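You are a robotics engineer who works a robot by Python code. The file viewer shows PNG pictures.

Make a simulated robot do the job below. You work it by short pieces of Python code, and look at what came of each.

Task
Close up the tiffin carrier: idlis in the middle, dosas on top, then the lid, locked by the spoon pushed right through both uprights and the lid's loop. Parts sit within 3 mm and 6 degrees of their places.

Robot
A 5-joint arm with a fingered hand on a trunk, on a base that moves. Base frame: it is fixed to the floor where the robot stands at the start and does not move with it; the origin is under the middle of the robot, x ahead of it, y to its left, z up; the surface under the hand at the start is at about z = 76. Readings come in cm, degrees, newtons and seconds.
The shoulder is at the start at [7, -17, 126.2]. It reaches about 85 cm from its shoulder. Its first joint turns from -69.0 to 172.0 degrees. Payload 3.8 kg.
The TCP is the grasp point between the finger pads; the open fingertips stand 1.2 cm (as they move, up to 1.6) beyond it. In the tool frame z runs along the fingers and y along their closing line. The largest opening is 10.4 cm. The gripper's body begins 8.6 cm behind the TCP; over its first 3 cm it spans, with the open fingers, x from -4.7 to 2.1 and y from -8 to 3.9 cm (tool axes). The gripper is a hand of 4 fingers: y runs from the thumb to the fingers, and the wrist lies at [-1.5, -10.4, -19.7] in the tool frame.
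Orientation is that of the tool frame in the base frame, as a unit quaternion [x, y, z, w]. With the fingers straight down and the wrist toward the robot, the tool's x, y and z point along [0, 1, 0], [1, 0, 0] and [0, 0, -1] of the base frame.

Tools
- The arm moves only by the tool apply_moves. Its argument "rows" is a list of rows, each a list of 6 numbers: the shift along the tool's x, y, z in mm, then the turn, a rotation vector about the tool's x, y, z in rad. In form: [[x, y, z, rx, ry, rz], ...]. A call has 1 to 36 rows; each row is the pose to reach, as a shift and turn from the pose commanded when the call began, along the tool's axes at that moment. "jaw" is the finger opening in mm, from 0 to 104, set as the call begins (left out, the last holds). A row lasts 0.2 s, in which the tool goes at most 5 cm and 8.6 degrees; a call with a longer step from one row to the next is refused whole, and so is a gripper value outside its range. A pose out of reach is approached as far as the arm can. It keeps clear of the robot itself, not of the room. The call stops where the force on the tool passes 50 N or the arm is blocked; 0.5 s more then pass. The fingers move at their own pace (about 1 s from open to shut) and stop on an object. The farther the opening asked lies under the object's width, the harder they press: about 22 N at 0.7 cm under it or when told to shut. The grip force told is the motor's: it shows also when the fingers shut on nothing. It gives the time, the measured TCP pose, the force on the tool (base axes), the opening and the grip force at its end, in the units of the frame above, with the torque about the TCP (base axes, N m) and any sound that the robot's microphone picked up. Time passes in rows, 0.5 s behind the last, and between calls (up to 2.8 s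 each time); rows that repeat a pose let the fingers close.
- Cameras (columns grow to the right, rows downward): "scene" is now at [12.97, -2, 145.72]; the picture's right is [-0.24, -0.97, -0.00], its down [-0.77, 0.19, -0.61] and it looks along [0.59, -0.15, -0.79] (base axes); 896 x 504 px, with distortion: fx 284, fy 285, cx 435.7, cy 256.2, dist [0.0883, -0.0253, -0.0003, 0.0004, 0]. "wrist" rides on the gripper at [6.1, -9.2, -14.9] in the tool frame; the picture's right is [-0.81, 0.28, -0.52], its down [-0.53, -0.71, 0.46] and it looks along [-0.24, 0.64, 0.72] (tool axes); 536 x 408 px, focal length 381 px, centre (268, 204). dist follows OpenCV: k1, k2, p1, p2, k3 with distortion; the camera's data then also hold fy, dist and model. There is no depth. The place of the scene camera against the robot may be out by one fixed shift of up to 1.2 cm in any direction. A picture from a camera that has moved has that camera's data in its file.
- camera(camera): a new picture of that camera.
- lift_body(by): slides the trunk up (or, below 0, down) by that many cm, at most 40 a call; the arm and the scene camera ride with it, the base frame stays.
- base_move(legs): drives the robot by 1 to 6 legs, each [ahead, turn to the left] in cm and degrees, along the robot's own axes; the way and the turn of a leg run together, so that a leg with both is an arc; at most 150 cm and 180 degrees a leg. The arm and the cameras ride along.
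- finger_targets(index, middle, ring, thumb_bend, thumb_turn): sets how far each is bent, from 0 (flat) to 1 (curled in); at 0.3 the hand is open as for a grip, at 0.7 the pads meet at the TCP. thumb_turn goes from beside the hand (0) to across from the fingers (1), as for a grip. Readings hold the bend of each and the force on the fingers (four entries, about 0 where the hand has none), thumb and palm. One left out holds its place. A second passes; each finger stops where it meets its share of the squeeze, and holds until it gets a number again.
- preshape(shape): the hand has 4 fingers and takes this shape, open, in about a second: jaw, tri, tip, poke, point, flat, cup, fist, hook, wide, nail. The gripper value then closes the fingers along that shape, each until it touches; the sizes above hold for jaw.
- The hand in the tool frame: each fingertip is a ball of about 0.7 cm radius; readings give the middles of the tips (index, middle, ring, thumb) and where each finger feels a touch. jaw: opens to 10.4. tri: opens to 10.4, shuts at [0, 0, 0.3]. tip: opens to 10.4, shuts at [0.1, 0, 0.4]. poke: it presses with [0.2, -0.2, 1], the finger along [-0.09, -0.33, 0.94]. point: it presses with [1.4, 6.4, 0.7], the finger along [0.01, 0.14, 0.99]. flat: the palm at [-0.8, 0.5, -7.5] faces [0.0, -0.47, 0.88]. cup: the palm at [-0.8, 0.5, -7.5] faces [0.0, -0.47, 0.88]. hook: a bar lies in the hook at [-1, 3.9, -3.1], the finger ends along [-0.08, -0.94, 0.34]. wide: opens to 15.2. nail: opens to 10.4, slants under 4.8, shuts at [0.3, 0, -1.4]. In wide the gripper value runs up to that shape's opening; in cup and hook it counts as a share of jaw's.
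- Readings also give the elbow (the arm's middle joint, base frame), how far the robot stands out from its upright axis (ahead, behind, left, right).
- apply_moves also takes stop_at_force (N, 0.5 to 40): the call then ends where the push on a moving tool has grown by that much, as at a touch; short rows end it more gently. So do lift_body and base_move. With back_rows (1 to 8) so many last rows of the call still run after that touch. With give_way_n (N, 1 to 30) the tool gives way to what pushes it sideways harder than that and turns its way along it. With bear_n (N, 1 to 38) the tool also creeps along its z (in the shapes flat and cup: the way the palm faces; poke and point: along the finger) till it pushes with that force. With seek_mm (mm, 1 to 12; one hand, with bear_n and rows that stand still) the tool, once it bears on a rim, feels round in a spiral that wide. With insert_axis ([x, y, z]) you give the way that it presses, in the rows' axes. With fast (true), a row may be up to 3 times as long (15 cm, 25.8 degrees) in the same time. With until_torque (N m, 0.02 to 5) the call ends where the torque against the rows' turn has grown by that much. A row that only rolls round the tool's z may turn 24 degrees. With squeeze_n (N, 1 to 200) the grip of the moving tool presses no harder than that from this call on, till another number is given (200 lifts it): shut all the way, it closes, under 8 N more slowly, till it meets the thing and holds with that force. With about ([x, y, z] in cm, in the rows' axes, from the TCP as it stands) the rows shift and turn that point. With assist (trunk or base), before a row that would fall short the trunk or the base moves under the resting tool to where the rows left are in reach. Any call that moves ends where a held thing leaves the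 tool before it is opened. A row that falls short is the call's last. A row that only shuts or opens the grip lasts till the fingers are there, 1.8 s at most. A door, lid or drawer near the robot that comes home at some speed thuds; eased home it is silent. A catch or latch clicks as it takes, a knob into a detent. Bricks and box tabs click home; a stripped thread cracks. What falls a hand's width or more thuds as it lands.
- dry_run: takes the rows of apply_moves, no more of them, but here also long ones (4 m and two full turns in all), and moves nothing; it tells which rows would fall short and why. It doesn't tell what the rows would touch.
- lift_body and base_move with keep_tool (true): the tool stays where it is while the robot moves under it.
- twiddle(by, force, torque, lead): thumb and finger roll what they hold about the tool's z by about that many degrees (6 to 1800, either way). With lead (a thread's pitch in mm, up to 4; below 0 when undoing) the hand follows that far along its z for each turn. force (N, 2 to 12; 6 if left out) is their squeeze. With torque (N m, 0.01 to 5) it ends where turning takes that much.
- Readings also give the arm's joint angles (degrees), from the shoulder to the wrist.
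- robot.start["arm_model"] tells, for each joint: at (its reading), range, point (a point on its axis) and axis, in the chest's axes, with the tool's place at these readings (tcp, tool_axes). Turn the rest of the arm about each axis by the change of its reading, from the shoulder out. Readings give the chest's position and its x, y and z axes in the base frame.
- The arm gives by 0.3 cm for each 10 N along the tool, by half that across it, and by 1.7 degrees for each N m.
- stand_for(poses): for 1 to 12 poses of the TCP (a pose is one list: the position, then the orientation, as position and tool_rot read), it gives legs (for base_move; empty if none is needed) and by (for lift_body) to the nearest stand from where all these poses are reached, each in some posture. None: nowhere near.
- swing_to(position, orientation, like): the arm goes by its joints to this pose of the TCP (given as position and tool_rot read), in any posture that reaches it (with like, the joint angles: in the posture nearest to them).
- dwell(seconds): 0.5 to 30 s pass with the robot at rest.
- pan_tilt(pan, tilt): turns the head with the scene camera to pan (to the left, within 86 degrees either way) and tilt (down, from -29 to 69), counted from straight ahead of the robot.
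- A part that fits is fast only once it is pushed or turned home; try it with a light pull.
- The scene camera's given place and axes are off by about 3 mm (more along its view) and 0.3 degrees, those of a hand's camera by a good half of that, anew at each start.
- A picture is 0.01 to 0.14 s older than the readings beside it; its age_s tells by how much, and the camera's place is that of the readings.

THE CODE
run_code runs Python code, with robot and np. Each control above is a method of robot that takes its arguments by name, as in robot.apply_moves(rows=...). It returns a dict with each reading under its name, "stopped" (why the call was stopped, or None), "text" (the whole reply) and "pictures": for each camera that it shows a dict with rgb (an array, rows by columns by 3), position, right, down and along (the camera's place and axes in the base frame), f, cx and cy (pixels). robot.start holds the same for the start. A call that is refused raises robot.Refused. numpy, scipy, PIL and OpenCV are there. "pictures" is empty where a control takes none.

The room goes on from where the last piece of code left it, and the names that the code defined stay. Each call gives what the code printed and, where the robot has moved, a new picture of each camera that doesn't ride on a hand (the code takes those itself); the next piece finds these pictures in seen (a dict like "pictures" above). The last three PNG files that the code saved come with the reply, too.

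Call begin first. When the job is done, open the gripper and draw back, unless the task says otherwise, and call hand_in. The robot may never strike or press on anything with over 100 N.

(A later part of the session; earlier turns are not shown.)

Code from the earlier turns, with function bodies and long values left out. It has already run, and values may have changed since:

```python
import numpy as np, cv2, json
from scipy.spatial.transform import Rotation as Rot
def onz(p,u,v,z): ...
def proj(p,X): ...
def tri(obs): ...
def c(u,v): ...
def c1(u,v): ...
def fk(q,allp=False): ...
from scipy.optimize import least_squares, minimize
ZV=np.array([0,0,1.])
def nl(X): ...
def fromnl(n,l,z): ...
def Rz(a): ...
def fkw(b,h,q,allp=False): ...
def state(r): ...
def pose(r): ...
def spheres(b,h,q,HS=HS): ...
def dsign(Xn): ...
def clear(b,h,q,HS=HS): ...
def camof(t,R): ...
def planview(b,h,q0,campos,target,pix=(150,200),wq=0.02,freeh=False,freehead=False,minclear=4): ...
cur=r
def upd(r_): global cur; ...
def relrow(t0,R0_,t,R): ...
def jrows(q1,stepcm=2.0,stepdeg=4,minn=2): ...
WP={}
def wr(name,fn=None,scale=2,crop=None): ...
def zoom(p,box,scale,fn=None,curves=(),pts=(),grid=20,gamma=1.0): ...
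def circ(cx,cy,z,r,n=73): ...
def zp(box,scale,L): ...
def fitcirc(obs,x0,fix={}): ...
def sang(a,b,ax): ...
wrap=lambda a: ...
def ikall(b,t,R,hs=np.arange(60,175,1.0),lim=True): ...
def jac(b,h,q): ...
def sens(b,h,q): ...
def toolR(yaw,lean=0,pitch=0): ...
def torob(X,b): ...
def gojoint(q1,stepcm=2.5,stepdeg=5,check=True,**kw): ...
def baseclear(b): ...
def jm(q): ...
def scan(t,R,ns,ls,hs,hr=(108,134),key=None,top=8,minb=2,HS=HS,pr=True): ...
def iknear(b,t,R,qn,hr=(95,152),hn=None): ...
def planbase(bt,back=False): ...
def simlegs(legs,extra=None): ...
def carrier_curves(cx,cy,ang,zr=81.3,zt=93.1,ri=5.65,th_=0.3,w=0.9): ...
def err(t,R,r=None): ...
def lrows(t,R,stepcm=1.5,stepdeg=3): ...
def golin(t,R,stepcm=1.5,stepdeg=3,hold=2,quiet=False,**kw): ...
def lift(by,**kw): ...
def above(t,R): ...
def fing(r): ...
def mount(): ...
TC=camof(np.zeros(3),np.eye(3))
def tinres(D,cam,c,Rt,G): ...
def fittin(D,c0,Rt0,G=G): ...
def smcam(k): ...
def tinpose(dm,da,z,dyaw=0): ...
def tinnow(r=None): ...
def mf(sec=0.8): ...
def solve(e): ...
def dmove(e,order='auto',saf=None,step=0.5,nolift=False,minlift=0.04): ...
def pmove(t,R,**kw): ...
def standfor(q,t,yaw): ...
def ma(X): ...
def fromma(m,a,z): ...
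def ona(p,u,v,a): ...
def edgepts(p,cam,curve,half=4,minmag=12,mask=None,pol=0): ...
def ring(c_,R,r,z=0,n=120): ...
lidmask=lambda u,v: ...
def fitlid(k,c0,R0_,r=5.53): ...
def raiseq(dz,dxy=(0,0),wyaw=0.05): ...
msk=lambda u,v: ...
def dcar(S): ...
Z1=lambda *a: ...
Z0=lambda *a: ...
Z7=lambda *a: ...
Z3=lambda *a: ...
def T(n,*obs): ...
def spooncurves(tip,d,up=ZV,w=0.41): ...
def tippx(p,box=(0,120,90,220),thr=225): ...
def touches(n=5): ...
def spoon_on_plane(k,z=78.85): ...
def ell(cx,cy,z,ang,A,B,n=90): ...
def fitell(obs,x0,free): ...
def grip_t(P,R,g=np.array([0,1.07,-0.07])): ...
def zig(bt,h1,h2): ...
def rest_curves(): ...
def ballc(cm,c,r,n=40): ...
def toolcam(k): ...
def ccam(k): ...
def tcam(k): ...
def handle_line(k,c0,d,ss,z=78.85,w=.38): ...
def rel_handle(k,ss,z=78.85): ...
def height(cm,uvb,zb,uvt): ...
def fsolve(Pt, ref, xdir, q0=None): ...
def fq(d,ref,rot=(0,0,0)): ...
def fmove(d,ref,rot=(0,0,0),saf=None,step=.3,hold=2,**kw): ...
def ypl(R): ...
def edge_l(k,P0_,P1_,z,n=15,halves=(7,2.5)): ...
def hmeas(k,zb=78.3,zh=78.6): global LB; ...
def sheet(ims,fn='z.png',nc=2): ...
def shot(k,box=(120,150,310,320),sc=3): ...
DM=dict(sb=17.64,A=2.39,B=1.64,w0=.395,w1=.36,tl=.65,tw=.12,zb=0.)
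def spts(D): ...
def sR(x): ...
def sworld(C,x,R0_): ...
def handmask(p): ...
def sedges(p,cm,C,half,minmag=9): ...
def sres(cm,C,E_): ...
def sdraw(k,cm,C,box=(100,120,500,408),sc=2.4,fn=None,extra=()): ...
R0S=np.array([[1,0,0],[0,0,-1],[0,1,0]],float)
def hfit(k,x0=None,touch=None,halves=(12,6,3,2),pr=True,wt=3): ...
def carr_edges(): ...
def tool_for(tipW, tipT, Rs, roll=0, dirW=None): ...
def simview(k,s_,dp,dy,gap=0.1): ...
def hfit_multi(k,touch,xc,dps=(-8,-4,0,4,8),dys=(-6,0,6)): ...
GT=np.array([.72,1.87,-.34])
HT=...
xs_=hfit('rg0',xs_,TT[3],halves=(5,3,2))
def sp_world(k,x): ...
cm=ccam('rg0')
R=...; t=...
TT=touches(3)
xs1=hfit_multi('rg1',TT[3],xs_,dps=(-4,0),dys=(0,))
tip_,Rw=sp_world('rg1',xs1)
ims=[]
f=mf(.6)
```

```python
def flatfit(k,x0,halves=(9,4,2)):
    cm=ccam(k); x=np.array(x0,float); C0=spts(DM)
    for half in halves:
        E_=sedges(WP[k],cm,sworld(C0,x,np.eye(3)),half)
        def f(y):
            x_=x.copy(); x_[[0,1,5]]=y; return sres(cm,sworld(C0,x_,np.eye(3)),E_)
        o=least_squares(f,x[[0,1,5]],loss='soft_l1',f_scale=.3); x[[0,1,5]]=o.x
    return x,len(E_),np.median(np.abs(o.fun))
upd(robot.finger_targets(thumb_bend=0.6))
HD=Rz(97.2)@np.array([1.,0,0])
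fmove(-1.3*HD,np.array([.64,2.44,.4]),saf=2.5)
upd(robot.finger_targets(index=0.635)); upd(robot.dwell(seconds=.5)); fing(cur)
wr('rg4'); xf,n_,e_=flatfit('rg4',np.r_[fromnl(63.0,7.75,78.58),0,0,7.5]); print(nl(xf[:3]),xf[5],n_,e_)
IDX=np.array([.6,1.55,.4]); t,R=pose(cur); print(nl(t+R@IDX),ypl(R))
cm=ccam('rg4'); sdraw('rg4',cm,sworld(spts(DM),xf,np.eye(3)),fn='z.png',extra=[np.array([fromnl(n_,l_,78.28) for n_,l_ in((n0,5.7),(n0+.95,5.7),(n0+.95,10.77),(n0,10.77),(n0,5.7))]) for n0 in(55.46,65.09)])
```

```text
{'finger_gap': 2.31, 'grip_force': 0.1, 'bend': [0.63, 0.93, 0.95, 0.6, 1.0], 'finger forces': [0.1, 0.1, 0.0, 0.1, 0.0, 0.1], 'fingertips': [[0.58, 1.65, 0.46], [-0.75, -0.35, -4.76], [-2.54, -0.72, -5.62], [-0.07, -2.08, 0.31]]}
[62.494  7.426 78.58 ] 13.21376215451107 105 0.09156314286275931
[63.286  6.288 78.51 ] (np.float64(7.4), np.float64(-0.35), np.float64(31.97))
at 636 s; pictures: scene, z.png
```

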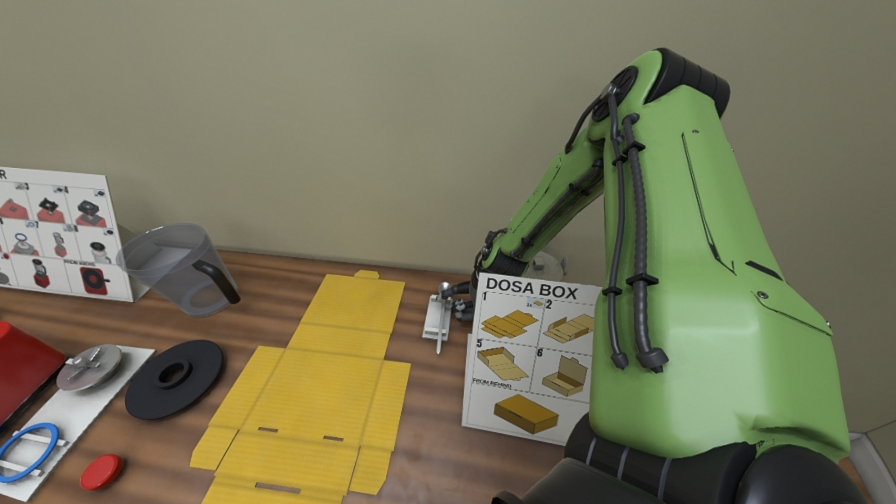

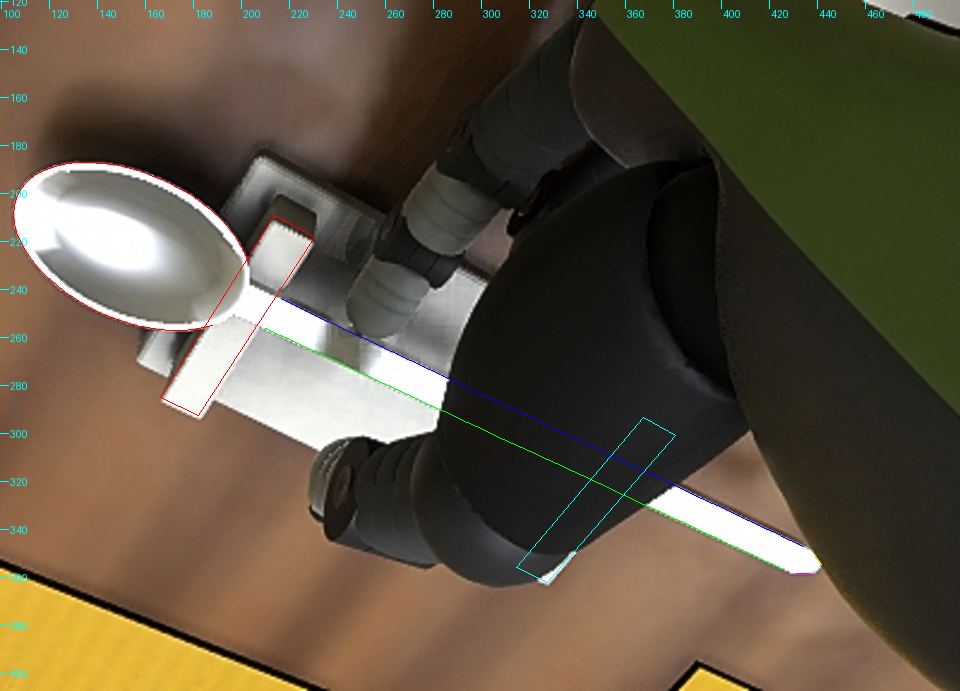

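```python
def relspoon(k,P=None):
    global xf
    xf,n_,e_=flatfit(k,xf,halves=(5,2.5,2)); cm=ccam(k); t,R=pose(WP[k]['state']); t=t+cm['position']-(t+R@TC['position'])
    d=Rz(xf[5])@np.array([1.,0,0]); B_=t+R@IDX; v=B_-xf[:3]
    print(k,'spoon',nl(xf[:3])[:2].round(2),xf[5].round(2),n_,round(e_,2),'| ball s %.2f past near edge %.2f z %.2f n %.2f'%(12.5+v@d,v@np.cross(ZV,d)+.385,B_[2],nl(B_)[0]),'F',cur['finger forces'][0],cur.get('touch'),ypl(R))
R=toolR(24.3-90,0,56); t=fromnl(63.7,6.05,78.6)-R@IDX
print(solve(err(t,R)))
pmove(t,R,saf=2.5); print(err(t,R)); wr('rg5'); relspoon('rg5')
t,R=pose(cur); upd(robot.lift_body(by=77.8-(t+R@IDX)[2],stop_at_force=1.5))
for i in range(8):
    f=mf(.6); t,R=pose(cur)
    print('ball',nl(t+R@IDX).round(2),f,cur['finger forces'],cur.get('touch'))
    if cur.get('touch') or cur['finger forces'][0]>.3: break
    r=upd(robot.lift_body(by=-0.08))
wr('rg6'); relspoon('rg6'); cm=ccam('rg6'); sdraw('rg6',cm,sworld(spts(DM),xf,np.eye(3)),fn='z.png')
```

```text
(array([ -63.063,  135.466,  103.517,   10.733, -102.834]), np.float64(0.9989460697313888))
[-0.038 -0.227  0.139  0.     0.19   0.348]
rg5 spoon [62.6   7.41] 13.21 112 0.1 | ball s 13.57 past near edge -0.96 z 78.49 n 63.73 F 0.0 None (np.float64(23.95), np.float64(0.17), np.float64(34.08))
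ball [63.76  6.21 78.  ] [ 0.24 -0.19  0.23] [0.0, 0.0, 0.0, 0.1, 0.1, 0.0] None
ball [63.74  6.19 77.81] [-0.08 -0.17  0.06] [0.1, 0.0, 0.0, 0.0, 0.0, 0.0] None
ball [63.77  6.04 77.82] [ 0.13 -0.14  0.58] [0.0, 0.1, 0.1, 0.0, 0.1, 0.0] None
ball [63.76  6.14 77.85] [-0.09  0.09 -0.45] [0.0, 0.1, 0.1, 0.0, 0.0, 0.0] None
ball [63.77  6.08 77.79] [-0.18 -0.24 -0.08] [0.0, 0.1, 0.1, 0.0, 0.1, 0.1] None
ball [63.77  6.1  77.52] [-0.43 -0.43  0.63] [1.1, 0.0, 0.1, 0.0, 0.1, 0.0] [[0.17, 2.27, 0.54], None, None, None]
rg6 spoon [62.57  7.44] 13.41 97 0.1 | ball s 13.61 past near edge -0.92 z 77.53 n 63.74 F 1.1 [[0.17, 2.27, 0.54], None, None, None] (np.float64(23.8), np.float64(0.22), np.float64(34.09))
at 648 s; pictures: scene, z.png
```

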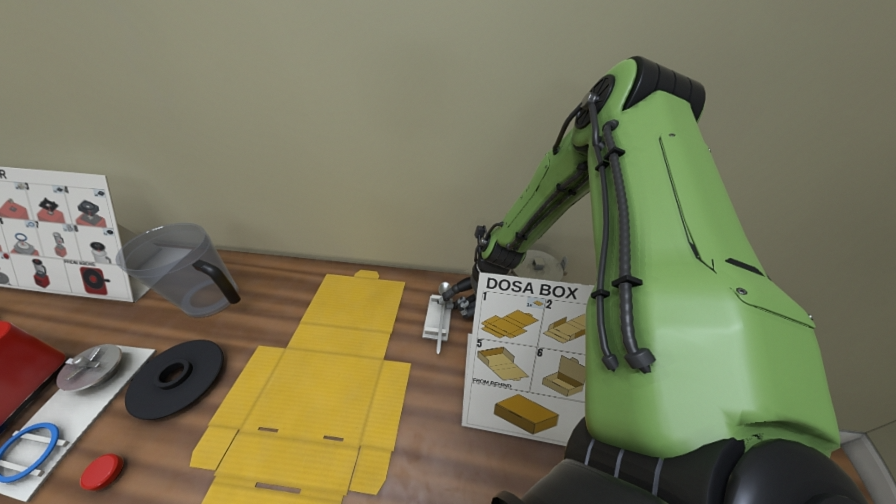

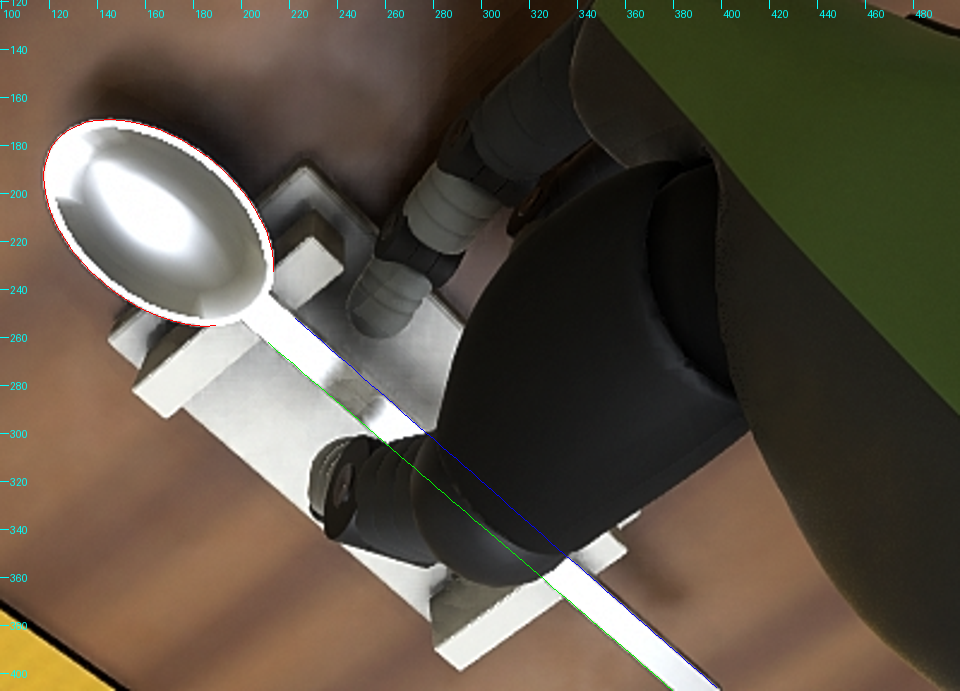

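```python
upd(robot.lift_body(by=0.11)); print(mf(.6),cur['finger forces'])
SV=Rz(103.3)@np.array([1.,0,0]); SDn=Rz(13.3)@np.array([1.,0,0])
fmove(0.12*SDn+0.3*SV,IDX,saf=2); wr('rh0'); relspoon('rh0')
for i,d_ in enumerate((0.25,0.2,0.15,0.12),1):
    fmove(d_*SV,IDX,saf=2); wr(f'rh{i}'); relspoon(f'rh{i}')
    if cur['finger forces'][0]>0.3: break
print(state(cur)[2])
cm=ccam(f'rh{i}'); zoom(cm,(150,170,330,330),6,'z.png',gamma=1.2)
```

```text
[-0.07  0.2   0.32] [0.0, 0.0, 0.1, 0.1, 0.0, 0.1]
rh0 spoon [62.57  7.52] 13.21 99 0.1 | ball s 13.72 past near edge -0.67 z 77.64 n 63.84 F 0.0 None (np.float64(23.79), np.float64(0.13), np.float64(34.49))
rh1 spoon [62.53  7.47] 13.27 103 0.1 | ball s 13.70 past near edge -0.39 z 77.63 n 63.76 F 0.1 None (np.float64(24.05), np.float64(0.03), np.float64(34.99))
rh2 spoon [62.55  7.38] 13.2 105 0.1 | ball s 13.71 past near edge -0.22 z 77.60 n 63.79 F 0.2 None (np.float64(24.01), np.float64(0.06), np.float64(35.36))
rh3 spoon [62.53  7.44] 13.22 100 0.1 | ball s 13.69 past near edge -0.02 z 77.55 n 63.74 F 0.1 None (np.float64(24.01), np.float64(0.01), np.float64(35.61))
rh4 spoon [62.57  7.49] 13.17 98 0.1 | ball s 13.69 past near edge 0.09 z 77.61 n 63.77 F 0.1 None (np.float64(23.86), np.float64(0.05), np.float64(35.62))
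[-63.3 138.9 103.5  10.2 -99.6]
at 654 s; pictures: scene, z.png
```

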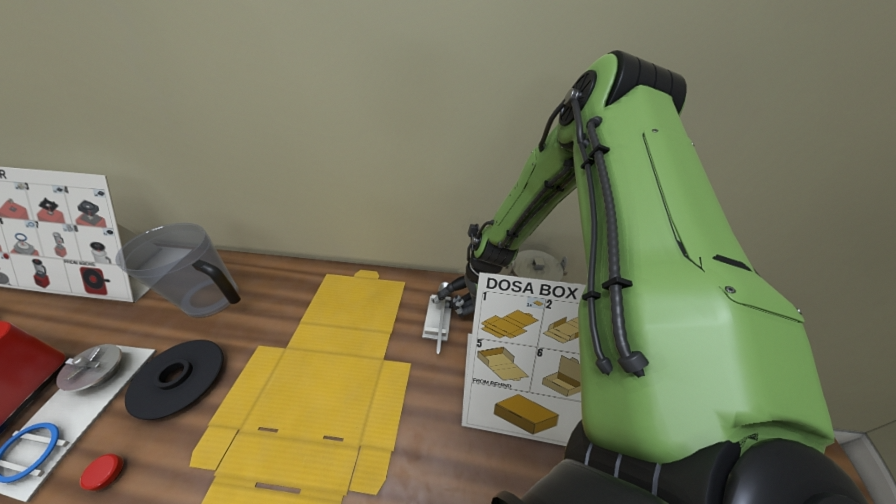

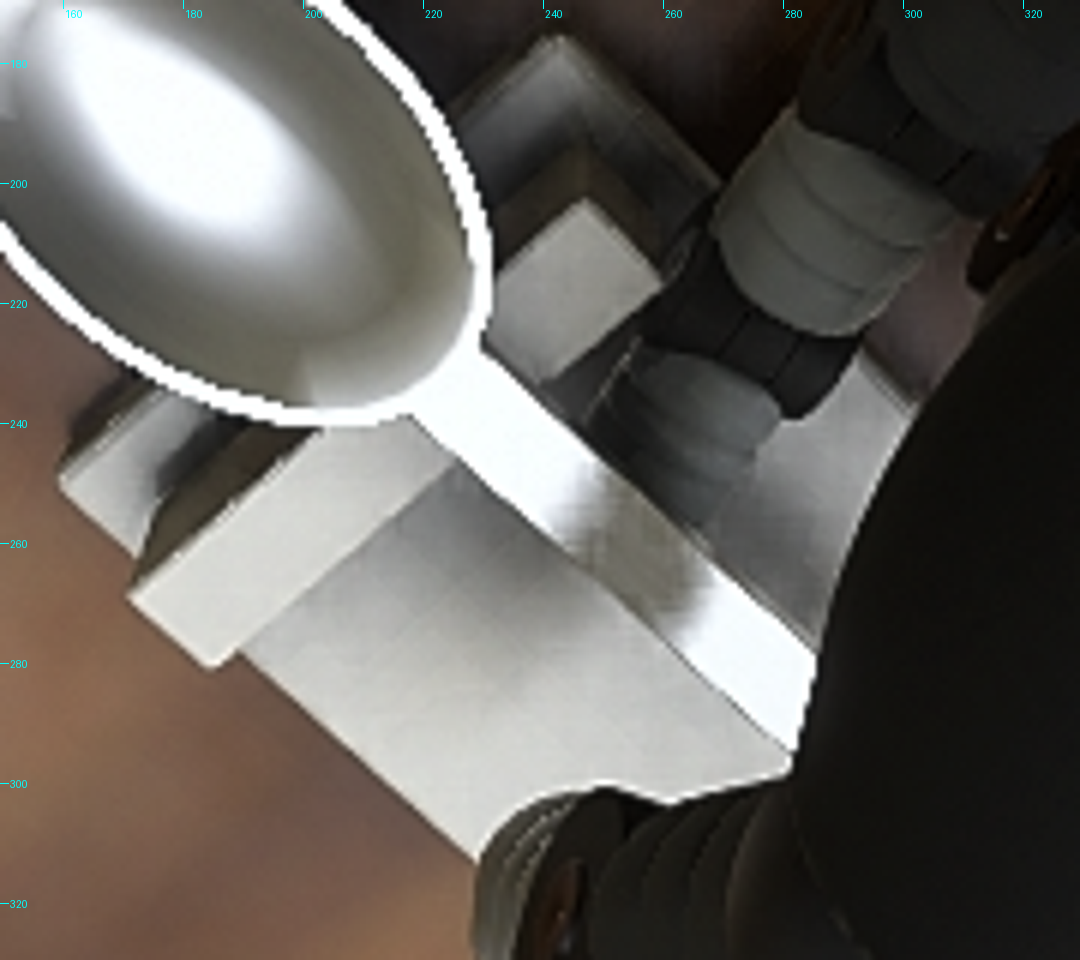

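```python
ims=[]
fmove(0.06*SV,IDX,saf=2,squeeze_n=10); wr('rh5'); relspoon('rh5')
for i in range(4): upd(robot.lift_body(by=0.12))
t,R=pose(cur); print(nl(t+R@IDX)); shot('rh6',(100,120,500,408),1.5)
upd(robot.finger_targets(thumb_bend=0.68)); upd(robot.finger_targets(thumb_bend=0.71)); upd(robot.dwell(seconds=.5)); fing(cur); shot('rh7',(100,120,500,408),1.5)
upd(robot.finger_targets(thumb_bend=0.735)); upd(robot.dwell(seconds=.5)); fing(cur); shot('rh8',(100,120,500,408),1.5)
ims.append(zoom(ccam('tr6'),(100,120,500,408),1.5,None,gamma=1.2))
sheet(ims)
```

```text
rh5 spoon [62.51  7.44] 13.28 102 0.1 | ball s 13.70 past near edge 0.18 z 77.65 n 63.72 F 0.0 None (np.float64(23.83), np.float64(0.04), np.float64(35.67))
[63.838  7.238 78.098]
{'finger_gap': 0.88, 'grip_force': 0.5, 'bend': [0.63, 0.93, 0.95, 0.68, 1.0], 'finger forces': [0.3, 0.0, 0.0, 0.0, 0.0, 0.0], 'fingertips': [[0.65, 1.69, 0.34], [-0.75, -0.35, -4.76], [-2.54, -0.72, -5.62], [0.1, -0.67, 0.13]]}
{'finger_gap': 0.49, 'grip_force': 0.3, 'bend': [0.63, 0.93, 0.95, 0.73, 1.0], 'finger forces': [0.3, 0.1, 0.0, 0.0, 0.1, 0.0], 'fingertips': [[0.65, 1.69, 0.34], [-0.75, -0.35, -4.76], [-2.54, -0.72, -5.62], [0.19, -0.35, 0.13]]}
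at 661 s; pictures: scene, z.png
```

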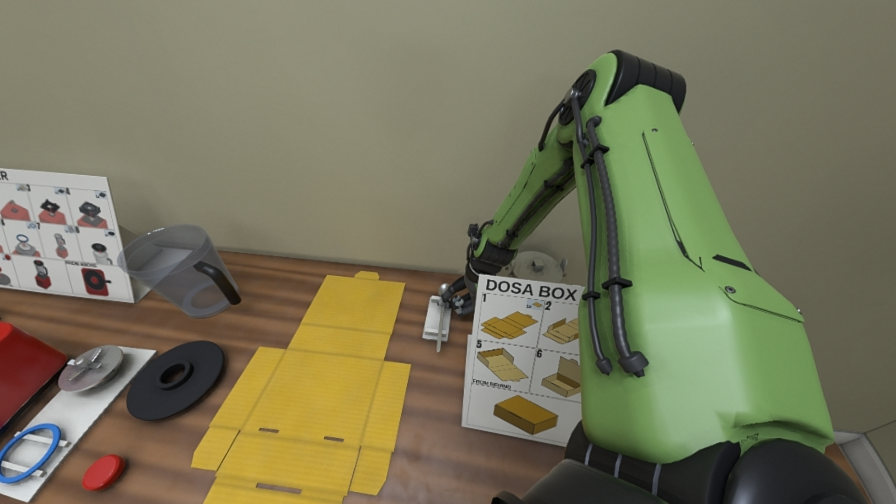

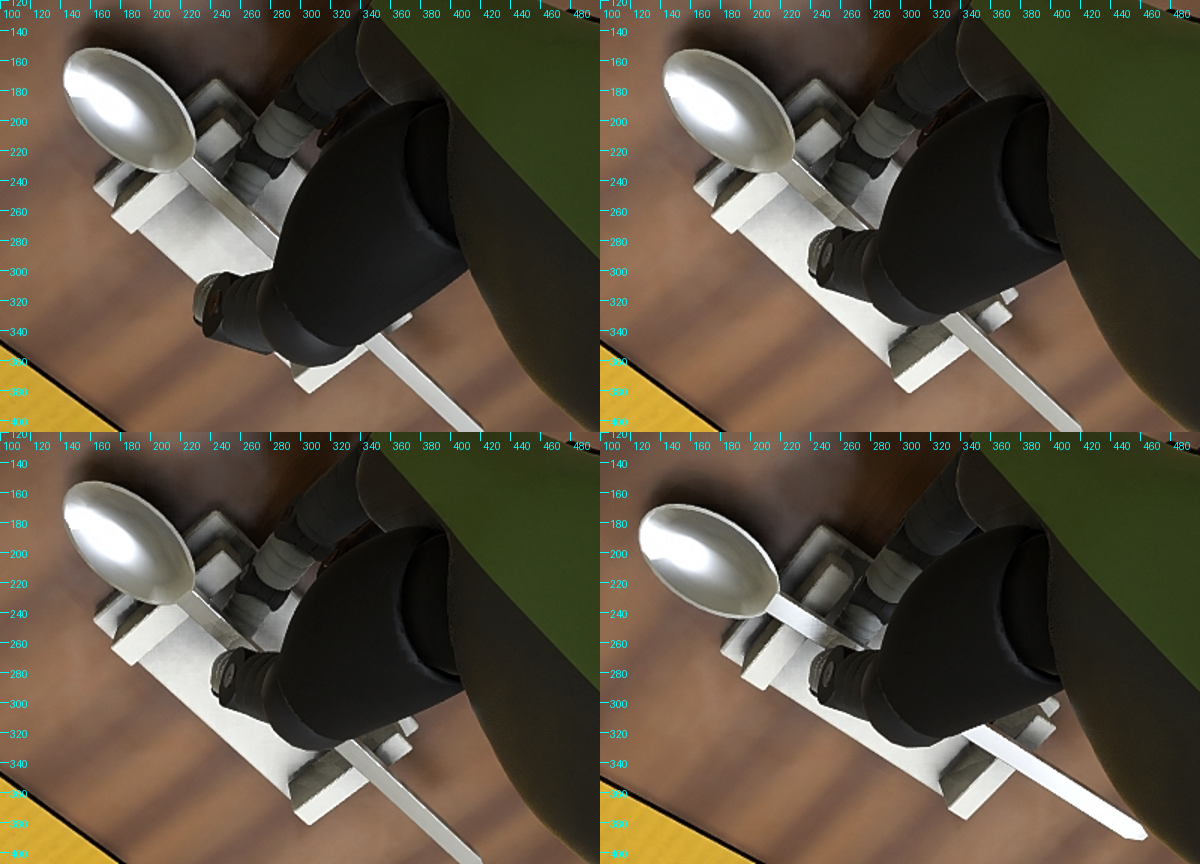

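```python
ims=[]
upd(robot.finger_targets(thumb_bend=0.8)); print(mf(.6)); fing(cur); shot('ri0',(100,120,500,408),2.4)
for i in range(3):
    upd(robot.lift_body(by=0.35)); print(mf(.6),cur['finger forces'],cur['fingertips'][0],cur['fingertips'][3],cur.get('touch'))
upd(robot.lift_body(by=1.0)); TT=touches(4); fing(cur); wr('ri1')
x0=np.r_[-.6,1.8,-.2,np.degrees(Rot.from_matrix(sR(np.array([0,0,0,28.7,.3,-3]))@R0S@Rot.from_euler('z',-8,degrees=True).as_matrix()@R0S.T).as_rotvec())]
xs_=hfit_multi('ri1',TT[3],x0)
ims.append(sdraw('ri1',tcam('ri1'),sworld(spts(DM),xs_,R0S))); sheet(ims,nc=1)
```

```text
[-0.3  -1.44  5.28]
{'finger_gap': 0.0, 'grip_force': 8.1, 'bend': [0.59, 0.93, 0.95, 0.79, 1.0], 'finger forces': [5.1, 0.1, 0.0, 0.0, 10.4, 0.0], 'fingertips': [[0.69, 2.07, 0.46], [-0.75, -0.35, -4.76], [-2.54, -0.72, -5.62], [0.41, 0.94, -0.22]], 'touch': [[0.78, 1.79, -0.27], None, None, [0.43, 1.33, -0.01]]}
[-0.2   0.08  0.01] [5.5, 0.0, 0.1, 0.0, 5.4, 0.1] [0.69, 2.07, 0.46] [0.4, 0.87, -0.44] [[0.81, 1.76, -0.1], None, None, [0.42, 1.38, -0.11]]
[ 0.22 -0.16 -0.37] [5.3, 0.0, 0.0, 0.0, 5.1, 0.0] [0.78, 2.01, 0.45] [0.4, 0.87, -0.44] [[0.79, 1.75, -0.06], None, None, [0.44, 1.55, -0.12]]
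[ 0.16  0.22 -0.14] [4.0, 0.0, 0.0, 0.0, 3.7, 0.1] [0.78, 1.93, 0.5] [0.31, 0.75, -0.32] [[0.7, 1.65, 0.13], None, None, [0.37, 1.39, 0.02]]
{'finger_gap': 0.0, 'grip_force': 3.4, 'bend': [0.59, 0.93, 0.95, 0.77, 1.0], 'finger forces': [3.8, 0.1, 0.0, 0.0, 3.5, 0.0], 'fingertips': [[0.78, 1.93, 0.5], [-0.75, -0.35, -4.76], [-2.54, -0.72, -5.62], [0.31, 0.75, -0.32]], 'touch': [[0.61, 1.61, 0.13], None, None, [0.59, 1.38, -0.01]]}
ri1 x [ -1.27   2.07  -0.24  25.25   8.61 -14.62] tip [-13.24   4.71   2.24] axis [ 0.957 -0.211 -0.198] normal [-0.276 -0.873 -0.402] 37 0.28
   touch in spoon frame [14.29  0.67  0.  ]
at 670 s; pictures: scene, z.png
```

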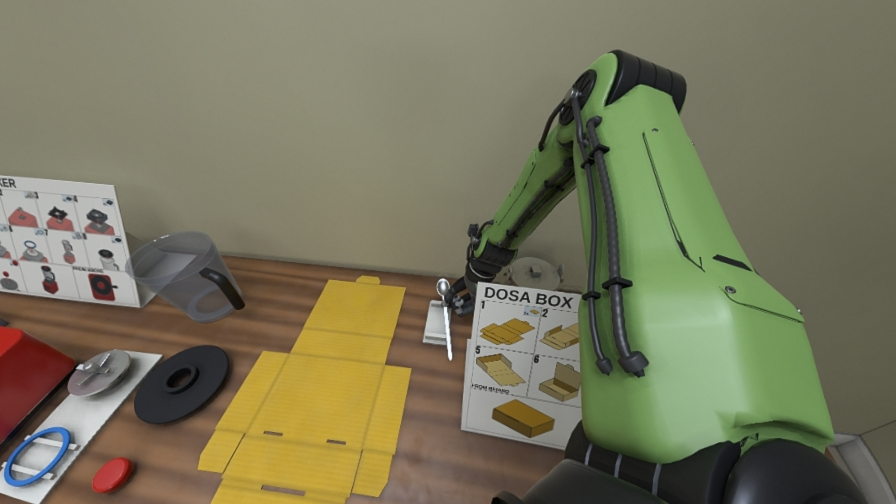

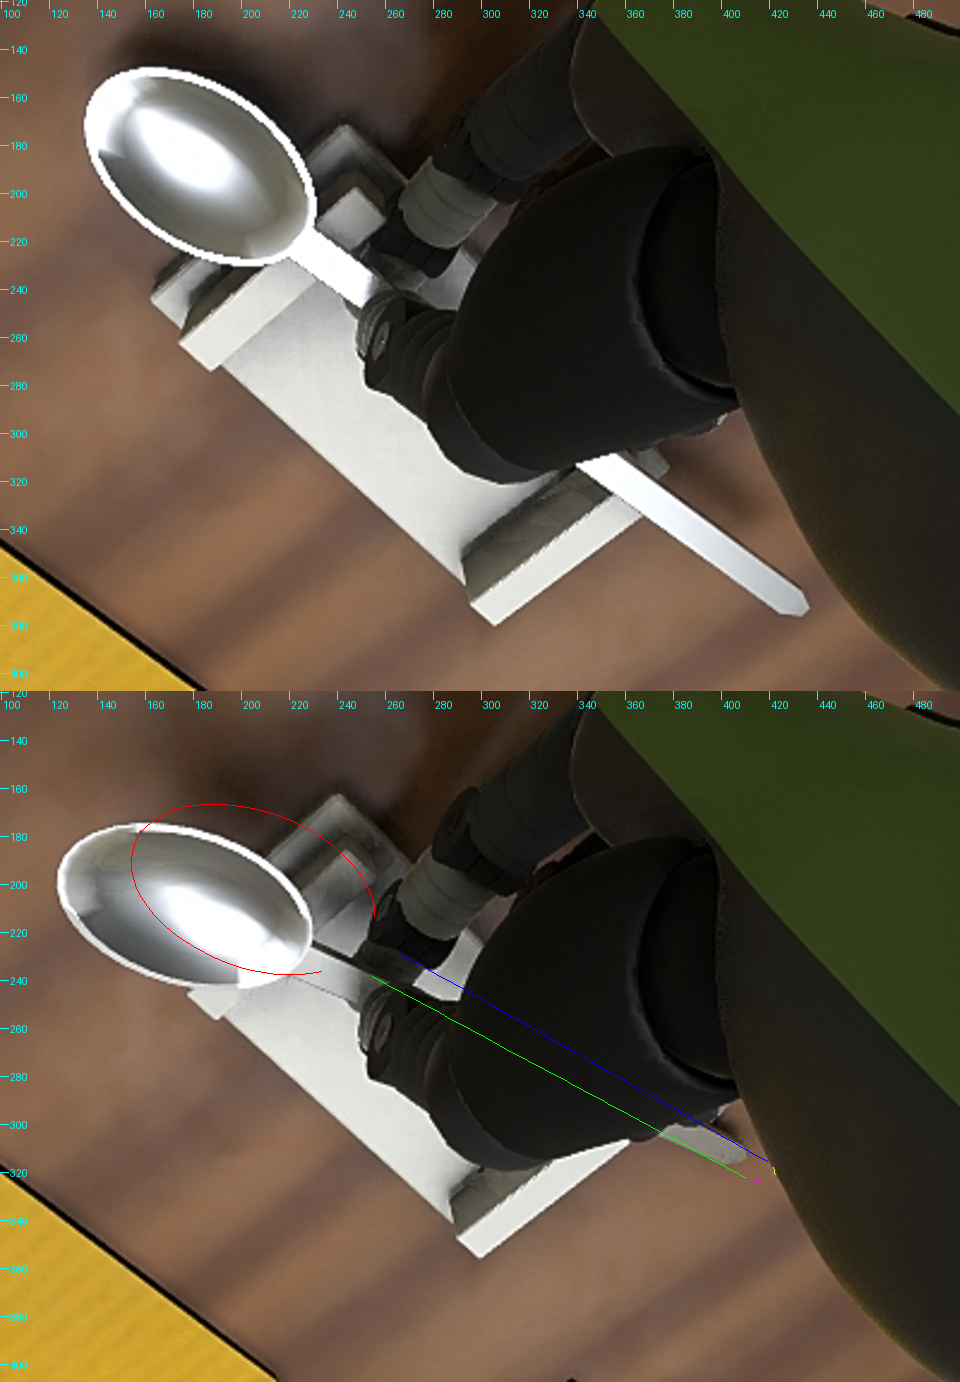

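```python
def xfrom(G,s_,pitch,yaw,tau):
    Rs=Rot.from_euler('x',tau,degrees=True).as_matrix()@R0S@Rot.from_euler('yz',[-pitch,-yaw],degrees=True).as_matrix()
    return np.r_[G+(12.5-s_)*Rs[:,0],np.degrees(Rot.from_matrix(Rs@R0S.T).as_rotvec())]
def hfit_grid(k,touch,pitches,yaws,s_=13.7,tau=27):
    best=None; cm=tcam(k); C0=spts(DM)
    for dp in pitches:
        for dy in yaws:
            try: x=hfit(k,xfrom(touch,s_,dp,dy,tau),touch,pr=False,halves=(9,5,3,2))
            except Exception: continue
            C=sworld(C0,x,R0S); sc=(np.abs(sres(cm,C,sedges(WP[k],cm,C,2)))<.5).sum()
            if best is None or sc>best[0]: best=(sc,x)
    return hfit(k,best[1],touch,halves=(2,))
xs_=hfit_grid('ri1',TT[3],(12,16,20,24),(-3,2,7))
tip_,Rw=sp_world('ri1',xs_); print('root',nl(tip_+15.67*Rw[:,0]),'tip',nl(tip_),ypl(Rw)); print(TT)
ims=[sdraw('ri1',tcam('ri1'),sworld(spts(DM),xs_,R0S))]
x_=hfit_grid('ri0',np.array([.43,1.33,-.01]),(-3,0,3),(2,5,8),tau=35); ims.append(sdraw('ri0',tcam('ri0'),sworld(spts(DM),x_,R0S))); sheet(ims,nc=1)
```

```text
ri1 x [ -0.4    1.65   0.22  26.92   6.34 -17.01] tip [-12.29   4.85   2.38] axis [ 0.951 -0.256 -0.173] normal [-0.306 -0.85  -0.429] 78 0.1
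   touch in spoon frame [13.45 -0.04  0.03]
root [65.659  7.421 81.154] tip [51.186  3.859 76.317] (np.float64(24.53), np.float64(17.98), np.float64(-70.15))
[[0.568 1.613 0.098]
 [  nan   nan   nan]
 [  nan   nan   nan]
 [0.495 1.4   0.005]]
ri0 x [-0.39  1.33 -0.   34.2   4.42  1.27] tip [-12.85   0.79   0.82] axis [ 0.997  0.043 -0.066] normal [-0.001 -0.827 -0.562] 101 0.08
   touch in spoon frame [13.32  0.06  0.  ]
at 670 s; pictures: z.png
```

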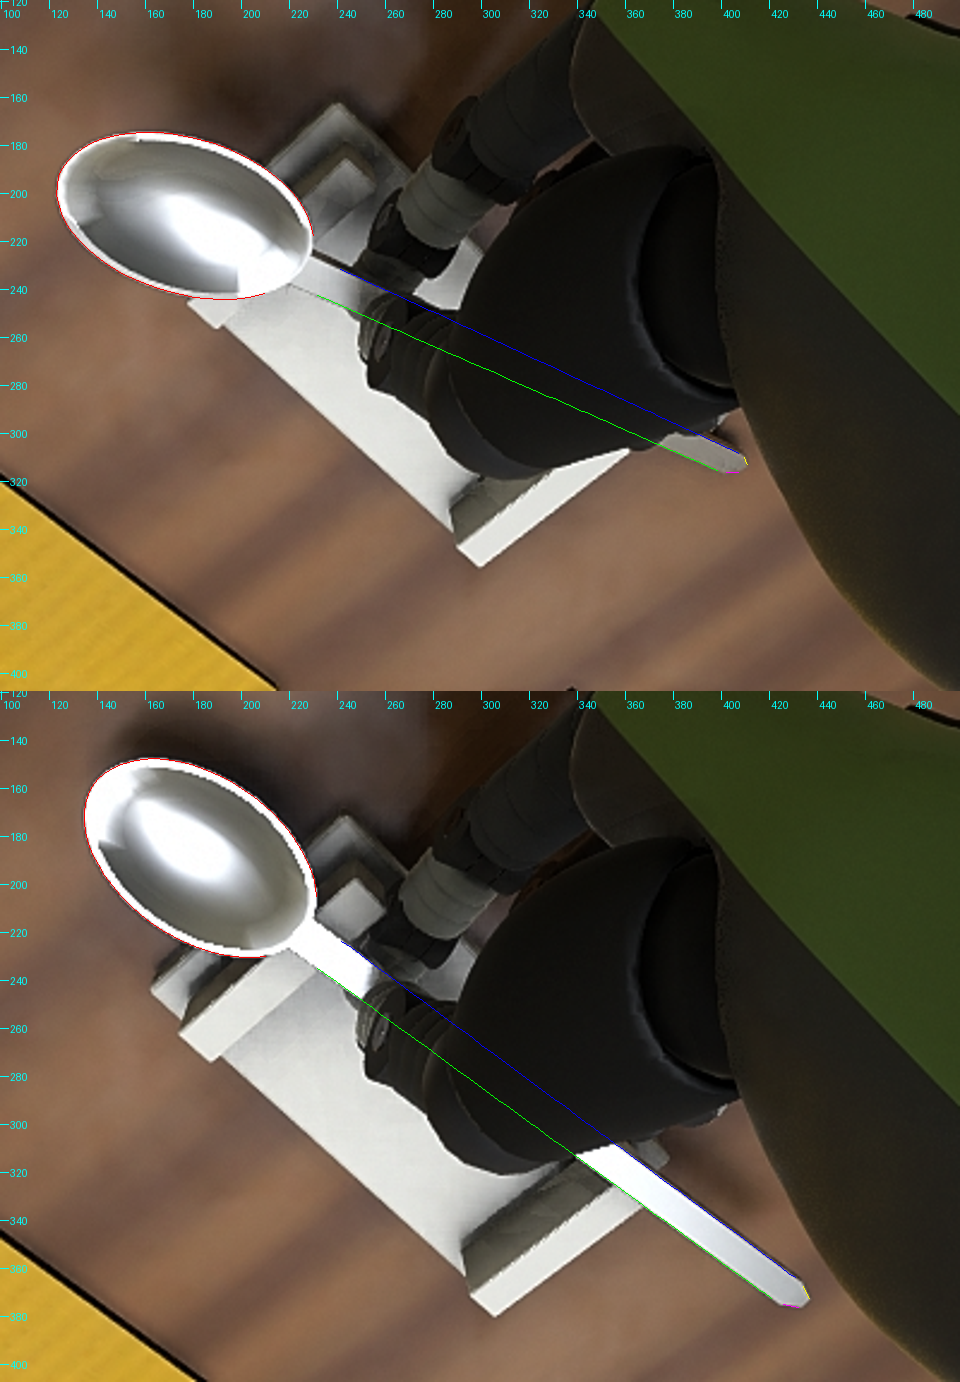

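```python
upd(robot.lift_body(by=2.5)); TT=touches(4); fing(cur); wr('ri2')
xs_=hfit_grid('ri2',TT[3],(16,20,24,28),(-3,2),s_=13.45)
tip_,Rw=sp_world('ri2',xs_); print('root',nl(tip_+15.67*Rw[:,0]),'tip',nl(tip_),ypl(Rw)); print(TT)
sdraw('ri2',tcam('ri2'),sworld(spts(DM),xs_,R0S),fn='z.png')
def ins_scan(Rs,tipT,roll,ns=range(-10,11,2),ls=range(-24,19,3),hs=range(40,121,5),top=5):
    out=[]; P_=[tool_for(fromma(.12,a_,91.53),tipT,Rs,roll) for a_ in(-7,0,6.6)]
    for bn in ns:
      for bl in ls:
        for be in hs:
            bb=np.r_[fromnl(bn,bl,0)[:2],be]; bc=baseclear(bb)
            if bc<2.5: continue
            for h0,q0_ in ikall(bb,*P_[1],np.arange(100,146.5,1.5)):
                S=[iknear(bb,*p_,q0_,(100,147.5)) for p_ in(P_[0],P_[2])]
                if any(x is None or np.abs(x[1]-q0_).max()>35 for x in S): continue
                S.append((h0,q0_)); cl=[clear(bb,*x,HT) for x in S]; sg=min(c_['sign'] for c_ in cl); wl=min(c_['wall'] for c_ in cl); j_=min(jm(x[1]) for x in S); dh=np.ptp([x[0] for x in S])
                out.append((min(sg,3)+min(j_,9)/3-dh*.6-sens(bb,h0,q0_)[1]*.4,bn,bl,be,round(float(h0),1),q0_.round(0),'sign',round(float(sg),1),'wall',round(float(wl),1),'dh',round(float(dh),1),'jm',round(float(j_)),'bc',round(float(bc),1)))
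    out.sort(key=lambda x:-x[0]); print('roll',roll,len(out),ypl(P_[0][1]))
    for x in out[:top]: print('  ',x[1:])
    return out
Rs=sR(xs_)@R0S; G=TT[3]; Rs2=Rs@Rot.from_euler('z',-9,degrees=True).as_matrix(); tipT2=G-13.45*Rs2[:,0]; print(proj(tcam('ri2'),tipT2[None]))
for roll in(0,): o_=ins_scan(Rs2,tipT2,roll)
```

```text
{'finger_gap': 0.0, 'grip_force': 4.3, 'bend': [0.59, 0.93, 0.95, 0.77, 1.0], 'finger forces': [4.0, 0.1, 0.1, 0.0, 3.7, 0.0], 'fingertips': [[0.78, 1.93, 0.5], [-0.75, -0.35, -4.76], [-2.54, -0.72, -5.62], [0.31, 0.75, -0.32]], 'touch': [[0.54, 1.61, 0.14], None, None, [0.49, 1.39, 0.01]]}
ri2 x [ -0.4    1.63   0.24  27.06   7.56 -16.56] tip [-12.29   4.67   2.63] axis [ 0.951 -0.243 -0.191] normal [-0.304 -0.851 -0.429] 82 0.09
   touch in spoon frame [13.45 -0.04  0.01]
root [65.687  7.37  83.657] tip [51.138  4.152 78.809] (np.float64(23.17), np.float64(18.02), np.float64(-70.26))
[[0.585 1.583 0.105]
 [  nan   nan   nan]
 [  nan   nan   nan]
 [0.495 1.405 0.018]]
[[383.717 335.724]]
roll 0 782 (np.float64(-55.68), np.float64(-17.7), np.float64(25.39))
   (2, -18, 80, 144.4, array([-56.,  66.,  64.,  18., -66.]), 'sign', 5.2, 'wall', 3.7, 'dh', 0.9, 'jm', 9, 'bc', 3.6)
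   (0, -21, 85, 144.4, array([-55.,  64.,  59.,  20., -64.]), 'sign', 5.2, 'wall', 3.7, 'dh', 1.1, 'jm', 10, 'bc', 4.6)
   (4, -15, 75, 144.2, array([-57.,  68.,  69.,  16., -69.]), 'sign', 5.2, 'wall', 3.7, 'dh', 1.0, 'jm', 9, 'bc', 2.6)
   (0, -18, 80, 143.0, array([-57.,  68.,  62.,  20., -64.]), 'sign', 5.2, 'wall', 3.7, 'dh', 1.2, 'jm', 9, 'bc', 5.6)
   (-2, -24, 90, 144.1, array([-55.,  63.,  54.,  22., -61.]), 'sign', 5.2, 'wall', 3.7, 'dh', 1.4, 'jm', 10, 'bc', 5.8)
at 673 s; pictures: scene, z.png
```

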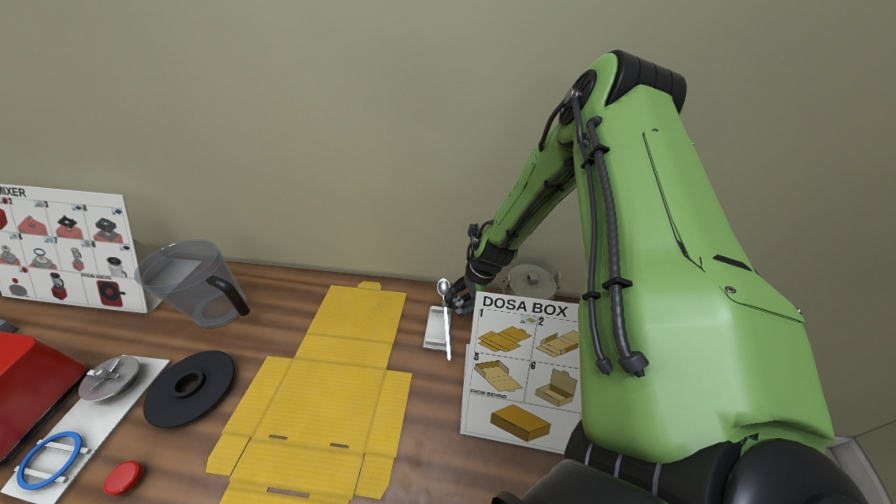

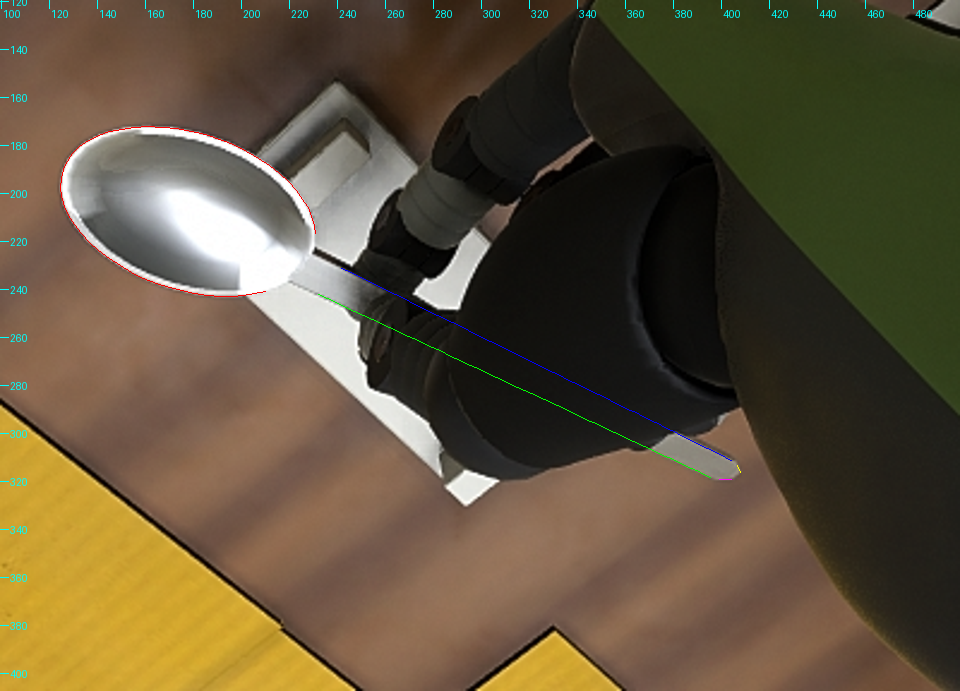

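```python
G=TT[3].copy()
for i in range(2):
    upd(robot.dwell(seconds=10)); wr(f'ri{3+i}'); x_=hfit(f'ri{3+i}',xs_,G,halves=(4,2,2)); print(cur['finger forces'])
xs_=x_
Rs=sR(xs_)@R0S; tipT=xs_[:3]-12.5*Rs[:,0]
def simview2(k,a_,Rs,tipT):
    t,R=tool_for(fromma(.12,a_,91.53),tipT,Rs); C=[(c_-t)@R for c_ in carr_edges()]; sp=[tipT+c_@Rs.T for c_ in spts(DM)[1:]]
    return zoom(tcam(k),(280,230,536,408),2.3,None,curves=C+sp,gamma=.8)
Rs2=Rs@Rot.from_euler('z',-9,degrees=True).as_matrix(); tipT2=G-13.45*Rs2[:,0]
sheet([simview2('ri4',-6.1,Rs,tipT),simview2('ri4',5.6,Rs,tipT),simview2('ri4',-6.1,Rs2,tipT2),simview2('ri4',5.6,Rs2,tipT2)])
o_=ins_scan(Rs,tipT,0)
```

```text
ri3 x [ -0.4    1.63   0.24  27.01   7.57 -16.57] tip [-12.29   4.67   2.63] axis [ 0.951 -0.244 -0.192] normal [-0.304 -0.851 -0.428] 81 0.1
   touch in spoon frame [13.45 -0.04  0.01]
[4.0, 0.1, 0.1, 0.1, 3.6, 0.1]
ri4 x [ -0.4    1.63   0.24  27.     7.56 -16.55] tip [-12.29   4.67   2.63] axis [ 0.951 -0.243 -0.191] normal [-0.304 -0.851 -0.428] 81 0.1
   touch in spoon frame [13.45 -0.04  0.02]
[4.0, 0.0, 0.1, 0.0, 3.7, 0.0]
roll 0 831 (np.float64(-64.67), np.float64(-17.69), np.float64(25.33))
   (2, -12, 75, 144.2, array([-56.,  67.,  65.,  15., -62.]), 'sign', 4.4, 'wall', 3.9, 'dh', 1.2, 'jm', 9, 'bc', 4.6)
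   (4, -9, 70, 143.9, array([-57.,  68.,  69.,  14., -65.]), 'sign', 4.4, 'wall', 3.9, 'dh', 1.1, 'jm', 9, 'bc', 3.7)
   (2, -3, 40, 128.2, array([-56., 111.,  83.,  16., -47.]), 'sign', 4.4, 'wall', 3.9, 'dh', 0.9, 'jm', 9, 'bc', 10.7)
   (-4, -24, 90, 143.3, array([-55.,  66.,  55.,  17., -51.]), 'sign', 4.4, 'wall', 3.9, 'dh', 1.0, 'jm', 9, 'bc', 7.8)
   (-2, -21, 85, 143.7, array([-55.,  66.,  61.,  14., -54.]), 'sign', 4.4, 'wall', 3.9, 'dh', 1.1, 'jm', 9, 'bc', 6.6)
at 693 s; pictures: scene, z.png
```

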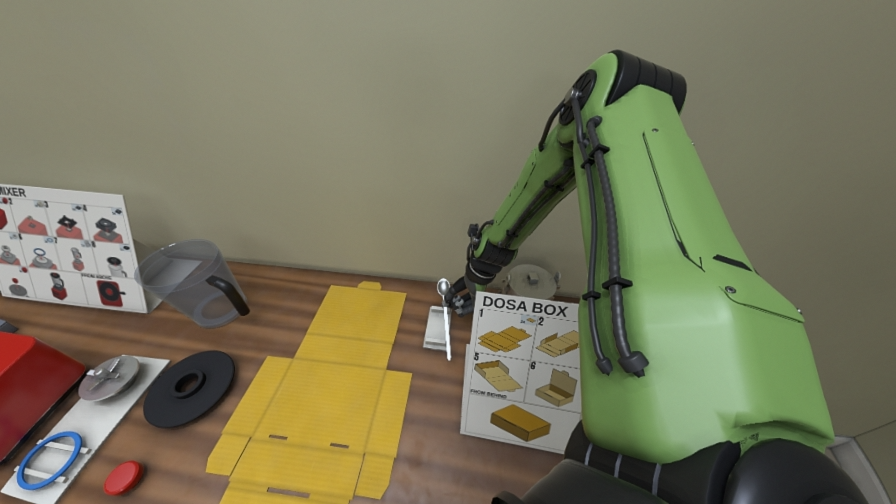

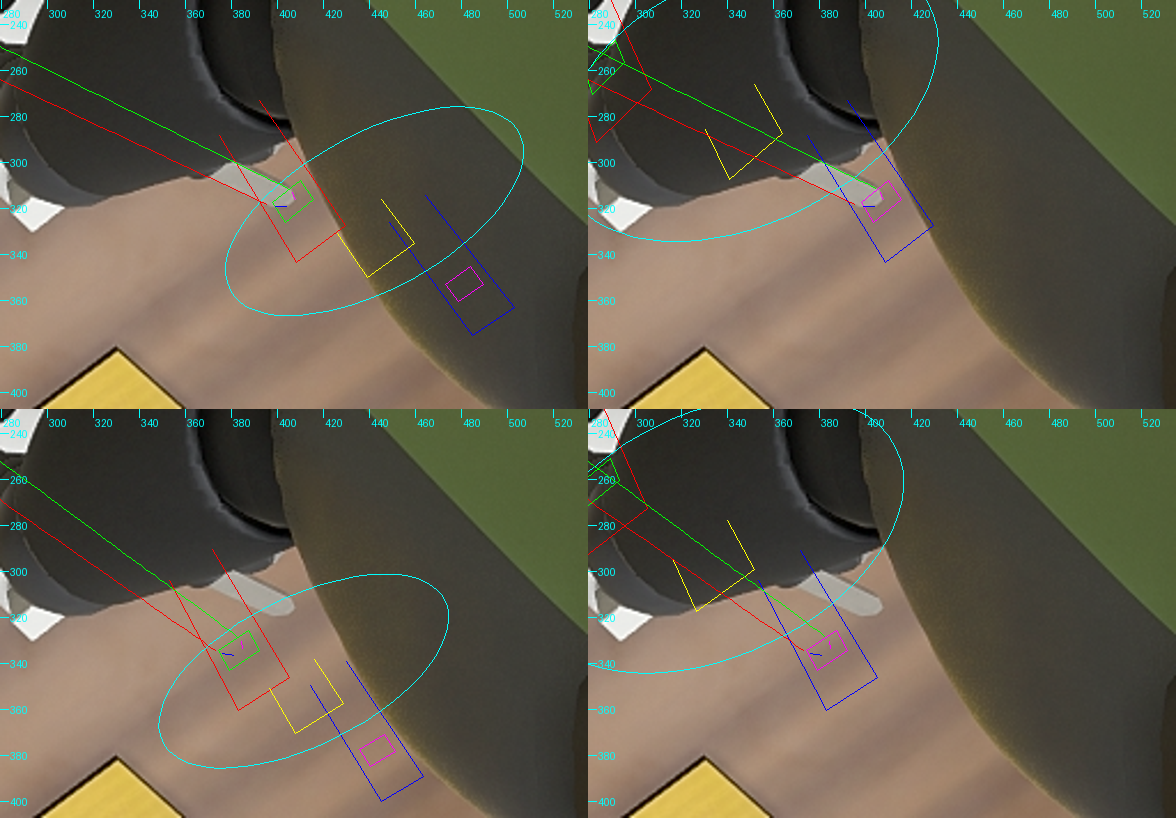

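```python
SPH=np.array([np.r_[tipT+s_*Rs[:,0],r_] for s_,r_ in((0,.3),(3,.4),(6,.4),(9,.4),(17,1.6),(19,1.6))]); HTS=np.r_[HT,SPH]; HS=HTS
o_=ins_scan(Rs,tipT,0,ns=range(-2,11,1),ls=range(-10,6,1),hs=range(30,61,3),top=14)
for x in o_[:6]:
    bb=np.r_[fromnl(x[1],x[2],0)[:2],x[3]]; print(x[1:4],sens(bb,x[4],x[5]))
```

```text
roll 0 2065 (np.float64(-64.67), np.float64(-17.69), np.float64(25.33))
   (7, 2, 33, 128.7, array([-56., 111.,  87.,  16., -53.]), 'sign', 4.4, 'wall', 3.9, 'dh', 1.0, 'jm', 9, 'bc', 4.1)
   (5, 0, 36, 128.7, array([-56., 111.,  86.,  16., -51.]), 'sign', 4.4, 'wall', 3.9, 'dh', 1.0, 'jm', 9, 'bc', 6.7)
   (8, 3, 30, 127.6, array([-55., 114.,  89.,  16., -53.]), 'sign', 4.4, 'wall', 3.9, 'dh', 1.1, 'jm', 10, 'bc', 2.7)
   (0, -5, 42, 127.4, array([-56., 112.,  81.,  17., -45.]), 'sign', 4.4, 'wall', 3.9, 'dh', 0.9, 'jm', 9, 'bc', 13.4)
   (3, -2, 39, 128.6, array([-56., 111.,  84.,  16., -49.]), 'sign', 4.4, 'wall', 3.9, 'dh', 0.9, 'jm', 9, 'bc', 9.4)
   (2, -3, 39, 127.5, array([-56., 113.,  83.,  17., -47.]), 'sign', 4.4, 'wall', 3.9, 'dh', 1.0, 'jm', 9, 'bc', 10.7)
   (6, 1, 33, 127.6, array([-55., 114.,  87.,  16., -51.]), 'sign', 4.4, 'wall', 3.9, 'dh', 1.1, 'jm', 10, 'bc', 5.4)
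   (4, -1, 36, 127.6, array([-56., 113.,  86.,  16., -49.]), 'sign', 4.4, 'wall', 3.9, 'dh', 1.0, 'jm', 9, 'bc', 8.0)
   (8, 2, 33, 129.5, array([-56., 110.,  89.,  14., -54.]), 'sign', 4.4, 'wall', 3.9, 'dh', 1.1, 'jm', 9, 'bc', 3.7)
   (-1, -6, 42, 126.2, array([-56., 114.,  80.,  18., -42.]), 'sign', 4.4, 'wall', 3.9, 'dh', 0.9, 'jm', 9, 'bc', 14.8)
   (5, 1, 33, 126.7, array([-55., 115.,  86.,  18., -49.]), 'sign', 4.4, 'wall', 3.9, 'dh', 1.1, 'jm', 10, 'bc', 5.8)
   (3, -1, 36, 126.7, array([-55., 114.,  84.,  18., -47.]), 'sign', 4.4, 'wall', 3.9, 'dh', 1.0, 'jm', 10, 'bc', 8.5)
   (8, 3, 33, 129.7, array([-57., 109.,  87.,  16., -55.]), 'sign', 4.4, 'wall', 3.9, 'dh', 1.1, 'jm', 9, 'bc', 2.7)
   (2, -2, 36, 125.5, array([-55., 117.,  83.,  19., -45.]), 'sign', 4.4, 'wall', 3.9, 'dh', 1.0, 'jm', 10, 'bc', 9.8)
(7, 2, 33) (array([-0.81 , -0.333,  1.   , -0.273,  0.06 , -0.075]), np.float64(1.8634207931767242))
(5, 0, 36) (array([-0.808, -0.357,  1.   , -0.277,  0.05 , -0.078]), np.float64(1.9334924895750139))
(8, 3, 30) (array([-0.842, -0.369,  1.   , -0.301,  0.072, -0.077]), np.float64(1.8947895405033004))
(0, -5, 42) (array([-0.873, -0.371,  1.   , -0.305,  0.029, -0.102]), np.float64(2.147310733764469))
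(3, -2, 39) (array([-0.824, -0.364,  1.   , -0.284,  0.043, -0.086]), np.float64(2.015263005678298))
(2, -3, 39) (array([-0.859, -0.37 ,  1.   , -0.311,  0.037, -0.096]), np.float64(2.094978479107095))
at 693 s; pictures: none, as the robot has not moved
```

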